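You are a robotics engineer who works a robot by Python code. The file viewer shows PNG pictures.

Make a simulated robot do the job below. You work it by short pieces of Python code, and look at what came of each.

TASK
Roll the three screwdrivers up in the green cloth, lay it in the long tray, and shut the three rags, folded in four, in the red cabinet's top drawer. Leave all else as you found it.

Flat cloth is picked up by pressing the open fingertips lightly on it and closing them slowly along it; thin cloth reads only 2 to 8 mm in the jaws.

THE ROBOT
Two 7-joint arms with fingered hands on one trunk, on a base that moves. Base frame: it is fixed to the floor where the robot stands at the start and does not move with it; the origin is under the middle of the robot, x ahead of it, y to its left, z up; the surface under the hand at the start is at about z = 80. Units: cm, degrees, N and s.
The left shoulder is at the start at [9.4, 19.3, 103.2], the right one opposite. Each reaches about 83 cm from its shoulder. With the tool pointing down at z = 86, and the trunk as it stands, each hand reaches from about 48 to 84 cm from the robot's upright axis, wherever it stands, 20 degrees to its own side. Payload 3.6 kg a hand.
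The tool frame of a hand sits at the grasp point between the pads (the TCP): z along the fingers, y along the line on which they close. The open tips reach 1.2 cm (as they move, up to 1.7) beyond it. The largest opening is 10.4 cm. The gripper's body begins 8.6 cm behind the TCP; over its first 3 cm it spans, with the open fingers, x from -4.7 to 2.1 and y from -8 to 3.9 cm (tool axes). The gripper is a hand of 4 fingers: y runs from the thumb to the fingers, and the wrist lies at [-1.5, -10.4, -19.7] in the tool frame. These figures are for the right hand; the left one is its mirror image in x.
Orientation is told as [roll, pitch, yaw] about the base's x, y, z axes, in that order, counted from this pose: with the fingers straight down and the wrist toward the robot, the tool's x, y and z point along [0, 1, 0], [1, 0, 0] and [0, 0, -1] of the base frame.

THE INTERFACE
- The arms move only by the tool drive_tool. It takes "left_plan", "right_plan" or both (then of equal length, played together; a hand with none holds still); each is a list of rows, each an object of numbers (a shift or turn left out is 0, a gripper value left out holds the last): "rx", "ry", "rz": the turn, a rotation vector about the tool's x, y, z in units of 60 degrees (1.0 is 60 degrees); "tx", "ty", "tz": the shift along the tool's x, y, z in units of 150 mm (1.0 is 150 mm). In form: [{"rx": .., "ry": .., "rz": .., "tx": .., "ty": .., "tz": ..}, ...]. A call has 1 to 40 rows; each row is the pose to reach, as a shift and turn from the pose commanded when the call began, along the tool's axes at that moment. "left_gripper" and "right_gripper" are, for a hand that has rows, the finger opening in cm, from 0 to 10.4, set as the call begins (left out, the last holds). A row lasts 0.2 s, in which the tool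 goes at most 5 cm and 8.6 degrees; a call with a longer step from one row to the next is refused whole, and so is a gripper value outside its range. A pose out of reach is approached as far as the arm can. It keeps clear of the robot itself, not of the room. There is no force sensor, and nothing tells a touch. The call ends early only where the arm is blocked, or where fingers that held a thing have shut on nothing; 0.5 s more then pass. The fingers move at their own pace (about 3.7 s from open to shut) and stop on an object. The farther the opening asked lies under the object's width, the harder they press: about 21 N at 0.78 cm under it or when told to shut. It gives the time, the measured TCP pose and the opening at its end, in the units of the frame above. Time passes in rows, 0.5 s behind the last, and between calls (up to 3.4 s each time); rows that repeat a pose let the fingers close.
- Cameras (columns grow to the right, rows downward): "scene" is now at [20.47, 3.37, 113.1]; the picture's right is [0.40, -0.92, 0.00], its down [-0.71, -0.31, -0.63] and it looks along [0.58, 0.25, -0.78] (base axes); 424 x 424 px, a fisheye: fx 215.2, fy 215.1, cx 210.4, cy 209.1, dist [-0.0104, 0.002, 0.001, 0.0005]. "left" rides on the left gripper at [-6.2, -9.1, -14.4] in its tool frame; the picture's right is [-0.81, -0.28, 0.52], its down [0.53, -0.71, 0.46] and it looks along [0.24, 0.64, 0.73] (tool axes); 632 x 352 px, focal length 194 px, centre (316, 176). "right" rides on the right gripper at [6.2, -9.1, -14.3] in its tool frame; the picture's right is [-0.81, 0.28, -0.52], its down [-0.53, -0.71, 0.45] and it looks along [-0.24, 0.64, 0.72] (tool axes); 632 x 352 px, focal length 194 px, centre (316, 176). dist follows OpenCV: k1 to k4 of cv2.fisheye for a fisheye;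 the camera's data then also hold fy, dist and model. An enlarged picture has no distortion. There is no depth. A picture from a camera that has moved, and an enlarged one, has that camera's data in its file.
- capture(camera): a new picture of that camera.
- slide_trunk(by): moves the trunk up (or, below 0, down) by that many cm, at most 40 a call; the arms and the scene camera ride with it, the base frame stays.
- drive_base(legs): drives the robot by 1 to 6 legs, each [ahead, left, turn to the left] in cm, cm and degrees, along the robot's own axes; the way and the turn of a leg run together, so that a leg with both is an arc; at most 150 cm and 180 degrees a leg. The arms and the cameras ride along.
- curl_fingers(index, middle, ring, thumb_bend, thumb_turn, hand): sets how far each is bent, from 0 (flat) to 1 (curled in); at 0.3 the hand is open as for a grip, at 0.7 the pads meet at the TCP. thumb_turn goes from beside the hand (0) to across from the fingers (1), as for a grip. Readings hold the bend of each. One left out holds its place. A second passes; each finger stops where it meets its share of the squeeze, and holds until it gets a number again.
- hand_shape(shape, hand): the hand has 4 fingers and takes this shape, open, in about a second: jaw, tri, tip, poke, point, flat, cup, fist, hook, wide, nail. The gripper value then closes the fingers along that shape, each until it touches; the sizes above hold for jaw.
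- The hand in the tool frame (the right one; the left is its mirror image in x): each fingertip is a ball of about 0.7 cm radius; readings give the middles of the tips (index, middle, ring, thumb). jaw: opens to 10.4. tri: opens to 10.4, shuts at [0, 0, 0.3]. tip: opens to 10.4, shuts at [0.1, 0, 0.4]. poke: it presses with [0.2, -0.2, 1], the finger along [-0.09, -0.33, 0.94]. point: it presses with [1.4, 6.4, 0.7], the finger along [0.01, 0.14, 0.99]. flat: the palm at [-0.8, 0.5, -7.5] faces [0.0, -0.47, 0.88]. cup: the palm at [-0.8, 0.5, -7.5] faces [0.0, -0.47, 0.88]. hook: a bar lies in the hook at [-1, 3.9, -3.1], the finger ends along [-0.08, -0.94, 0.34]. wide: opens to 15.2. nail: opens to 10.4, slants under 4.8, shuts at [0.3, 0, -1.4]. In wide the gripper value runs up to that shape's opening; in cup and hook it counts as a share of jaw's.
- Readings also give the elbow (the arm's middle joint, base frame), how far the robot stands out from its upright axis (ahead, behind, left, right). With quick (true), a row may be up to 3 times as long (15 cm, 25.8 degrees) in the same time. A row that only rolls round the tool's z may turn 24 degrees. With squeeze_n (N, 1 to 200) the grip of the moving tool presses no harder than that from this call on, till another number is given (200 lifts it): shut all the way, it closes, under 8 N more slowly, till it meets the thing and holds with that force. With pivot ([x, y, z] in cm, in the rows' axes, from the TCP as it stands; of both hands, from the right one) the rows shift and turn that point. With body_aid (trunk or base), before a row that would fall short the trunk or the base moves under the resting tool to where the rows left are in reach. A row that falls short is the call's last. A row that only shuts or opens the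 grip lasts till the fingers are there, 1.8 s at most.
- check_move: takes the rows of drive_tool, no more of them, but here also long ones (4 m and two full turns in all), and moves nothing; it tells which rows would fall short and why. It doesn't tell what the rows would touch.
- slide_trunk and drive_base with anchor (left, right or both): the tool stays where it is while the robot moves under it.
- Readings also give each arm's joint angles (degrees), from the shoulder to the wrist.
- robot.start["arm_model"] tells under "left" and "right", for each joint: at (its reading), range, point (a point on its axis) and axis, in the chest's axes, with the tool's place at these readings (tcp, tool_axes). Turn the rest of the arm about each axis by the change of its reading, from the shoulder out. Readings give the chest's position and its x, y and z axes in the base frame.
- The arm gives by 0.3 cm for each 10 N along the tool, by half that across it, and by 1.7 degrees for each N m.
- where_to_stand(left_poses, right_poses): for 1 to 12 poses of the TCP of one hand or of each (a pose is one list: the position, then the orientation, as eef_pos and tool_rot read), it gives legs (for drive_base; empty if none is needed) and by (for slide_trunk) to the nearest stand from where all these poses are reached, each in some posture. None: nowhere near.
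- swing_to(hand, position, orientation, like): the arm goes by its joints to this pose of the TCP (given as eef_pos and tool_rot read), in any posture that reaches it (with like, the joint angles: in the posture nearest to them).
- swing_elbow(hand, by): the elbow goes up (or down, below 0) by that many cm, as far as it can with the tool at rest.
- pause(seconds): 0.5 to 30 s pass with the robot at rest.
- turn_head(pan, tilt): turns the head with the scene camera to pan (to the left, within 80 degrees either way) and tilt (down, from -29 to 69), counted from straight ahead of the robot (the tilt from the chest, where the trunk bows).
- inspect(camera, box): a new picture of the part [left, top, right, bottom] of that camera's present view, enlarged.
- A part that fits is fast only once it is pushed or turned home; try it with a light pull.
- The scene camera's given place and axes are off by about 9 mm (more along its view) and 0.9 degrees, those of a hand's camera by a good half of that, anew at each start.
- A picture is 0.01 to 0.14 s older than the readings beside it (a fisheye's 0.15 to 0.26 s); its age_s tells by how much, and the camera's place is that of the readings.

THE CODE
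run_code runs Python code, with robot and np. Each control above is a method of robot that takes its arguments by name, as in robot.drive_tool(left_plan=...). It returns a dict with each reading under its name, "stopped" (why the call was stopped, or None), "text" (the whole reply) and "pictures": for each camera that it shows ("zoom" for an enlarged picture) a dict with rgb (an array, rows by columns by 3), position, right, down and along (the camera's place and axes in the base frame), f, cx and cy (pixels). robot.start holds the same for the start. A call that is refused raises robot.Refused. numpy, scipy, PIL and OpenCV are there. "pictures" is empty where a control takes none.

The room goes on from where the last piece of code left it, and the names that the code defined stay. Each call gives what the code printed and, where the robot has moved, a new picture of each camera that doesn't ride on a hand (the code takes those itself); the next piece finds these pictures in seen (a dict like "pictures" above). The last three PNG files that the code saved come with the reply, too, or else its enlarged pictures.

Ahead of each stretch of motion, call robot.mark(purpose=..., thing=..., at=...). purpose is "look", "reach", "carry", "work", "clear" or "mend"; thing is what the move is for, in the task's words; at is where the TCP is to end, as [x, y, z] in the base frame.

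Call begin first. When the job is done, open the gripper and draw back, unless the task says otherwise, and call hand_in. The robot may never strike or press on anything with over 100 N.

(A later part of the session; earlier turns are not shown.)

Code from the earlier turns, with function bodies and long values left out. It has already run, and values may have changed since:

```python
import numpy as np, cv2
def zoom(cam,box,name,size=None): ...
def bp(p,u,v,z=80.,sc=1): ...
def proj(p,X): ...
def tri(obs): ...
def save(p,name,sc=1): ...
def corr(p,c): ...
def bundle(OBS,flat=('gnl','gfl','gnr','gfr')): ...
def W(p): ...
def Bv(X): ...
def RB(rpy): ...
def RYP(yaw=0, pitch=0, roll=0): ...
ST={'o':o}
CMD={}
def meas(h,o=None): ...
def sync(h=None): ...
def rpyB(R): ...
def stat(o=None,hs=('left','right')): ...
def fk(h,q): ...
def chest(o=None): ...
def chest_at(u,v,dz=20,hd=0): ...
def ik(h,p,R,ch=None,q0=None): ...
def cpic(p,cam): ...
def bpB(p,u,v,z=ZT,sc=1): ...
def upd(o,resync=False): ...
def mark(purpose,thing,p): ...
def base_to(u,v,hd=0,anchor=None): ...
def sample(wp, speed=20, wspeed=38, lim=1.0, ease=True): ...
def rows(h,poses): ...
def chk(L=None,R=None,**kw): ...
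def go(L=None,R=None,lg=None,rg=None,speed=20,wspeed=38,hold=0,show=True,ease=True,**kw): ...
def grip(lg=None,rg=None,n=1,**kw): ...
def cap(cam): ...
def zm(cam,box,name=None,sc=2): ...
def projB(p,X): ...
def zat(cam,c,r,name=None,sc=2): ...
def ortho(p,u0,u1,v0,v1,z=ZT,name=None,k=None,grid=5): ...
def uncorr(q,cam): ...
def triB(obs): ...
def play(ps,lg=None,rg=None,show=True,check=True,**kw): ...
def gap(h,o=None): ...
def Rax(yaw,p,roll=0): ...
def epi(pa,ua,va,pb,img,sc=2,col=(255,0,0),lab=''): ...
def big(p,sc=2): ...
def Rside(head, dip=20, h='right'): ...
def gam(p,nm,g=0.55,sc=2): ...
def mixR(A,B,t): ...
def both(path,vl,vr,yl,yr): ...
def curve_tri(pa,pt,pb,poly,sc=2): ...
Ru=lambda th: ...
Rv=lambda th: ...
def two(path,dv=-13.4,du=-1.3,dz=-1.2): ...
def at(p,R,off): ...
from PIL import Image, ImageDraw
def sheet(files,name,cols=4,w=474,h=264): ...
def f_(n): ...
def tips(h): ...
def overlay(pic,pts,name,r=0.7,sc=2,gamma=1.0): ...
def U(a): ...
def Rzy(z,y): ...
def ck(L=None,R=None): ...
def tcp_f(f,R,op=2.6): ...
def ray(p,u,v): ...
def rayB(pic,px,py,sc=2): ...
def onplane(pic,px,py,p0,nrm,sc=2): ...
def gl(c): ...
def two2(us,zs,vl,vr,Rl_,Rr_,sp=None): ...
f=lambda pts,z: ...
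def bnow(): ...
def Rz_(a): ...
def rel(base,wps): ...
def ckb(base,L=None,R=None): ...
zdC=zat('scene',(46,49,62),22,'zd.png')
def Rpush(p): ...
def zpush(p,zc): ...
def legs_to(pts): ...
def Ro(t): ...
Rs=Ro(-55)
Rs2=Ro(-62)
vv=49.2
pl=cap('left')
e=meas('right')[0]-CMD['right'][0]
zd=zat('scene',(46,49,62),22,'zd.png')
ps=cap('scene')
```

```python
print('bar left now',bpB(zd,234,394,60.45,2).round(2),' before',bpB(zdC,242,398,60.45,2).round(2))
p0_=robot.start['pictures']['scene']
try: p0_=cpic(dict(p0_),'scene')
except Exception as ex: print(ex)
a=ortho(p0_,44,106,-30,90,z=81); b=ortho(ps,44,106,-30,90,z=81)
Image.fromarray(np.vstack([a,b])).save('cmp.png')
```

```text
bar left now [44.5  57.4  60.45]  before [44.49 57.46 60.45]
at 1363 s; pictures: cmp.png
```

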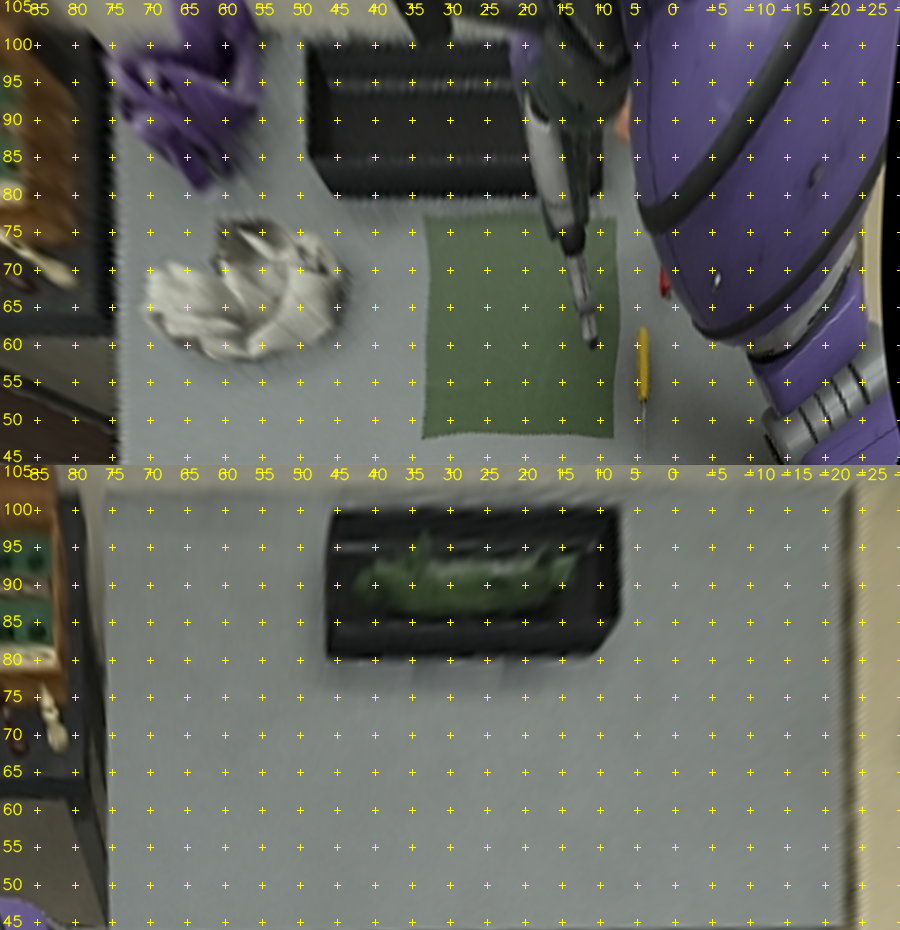

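Request:
hand_in()

```text
Handed in.
```

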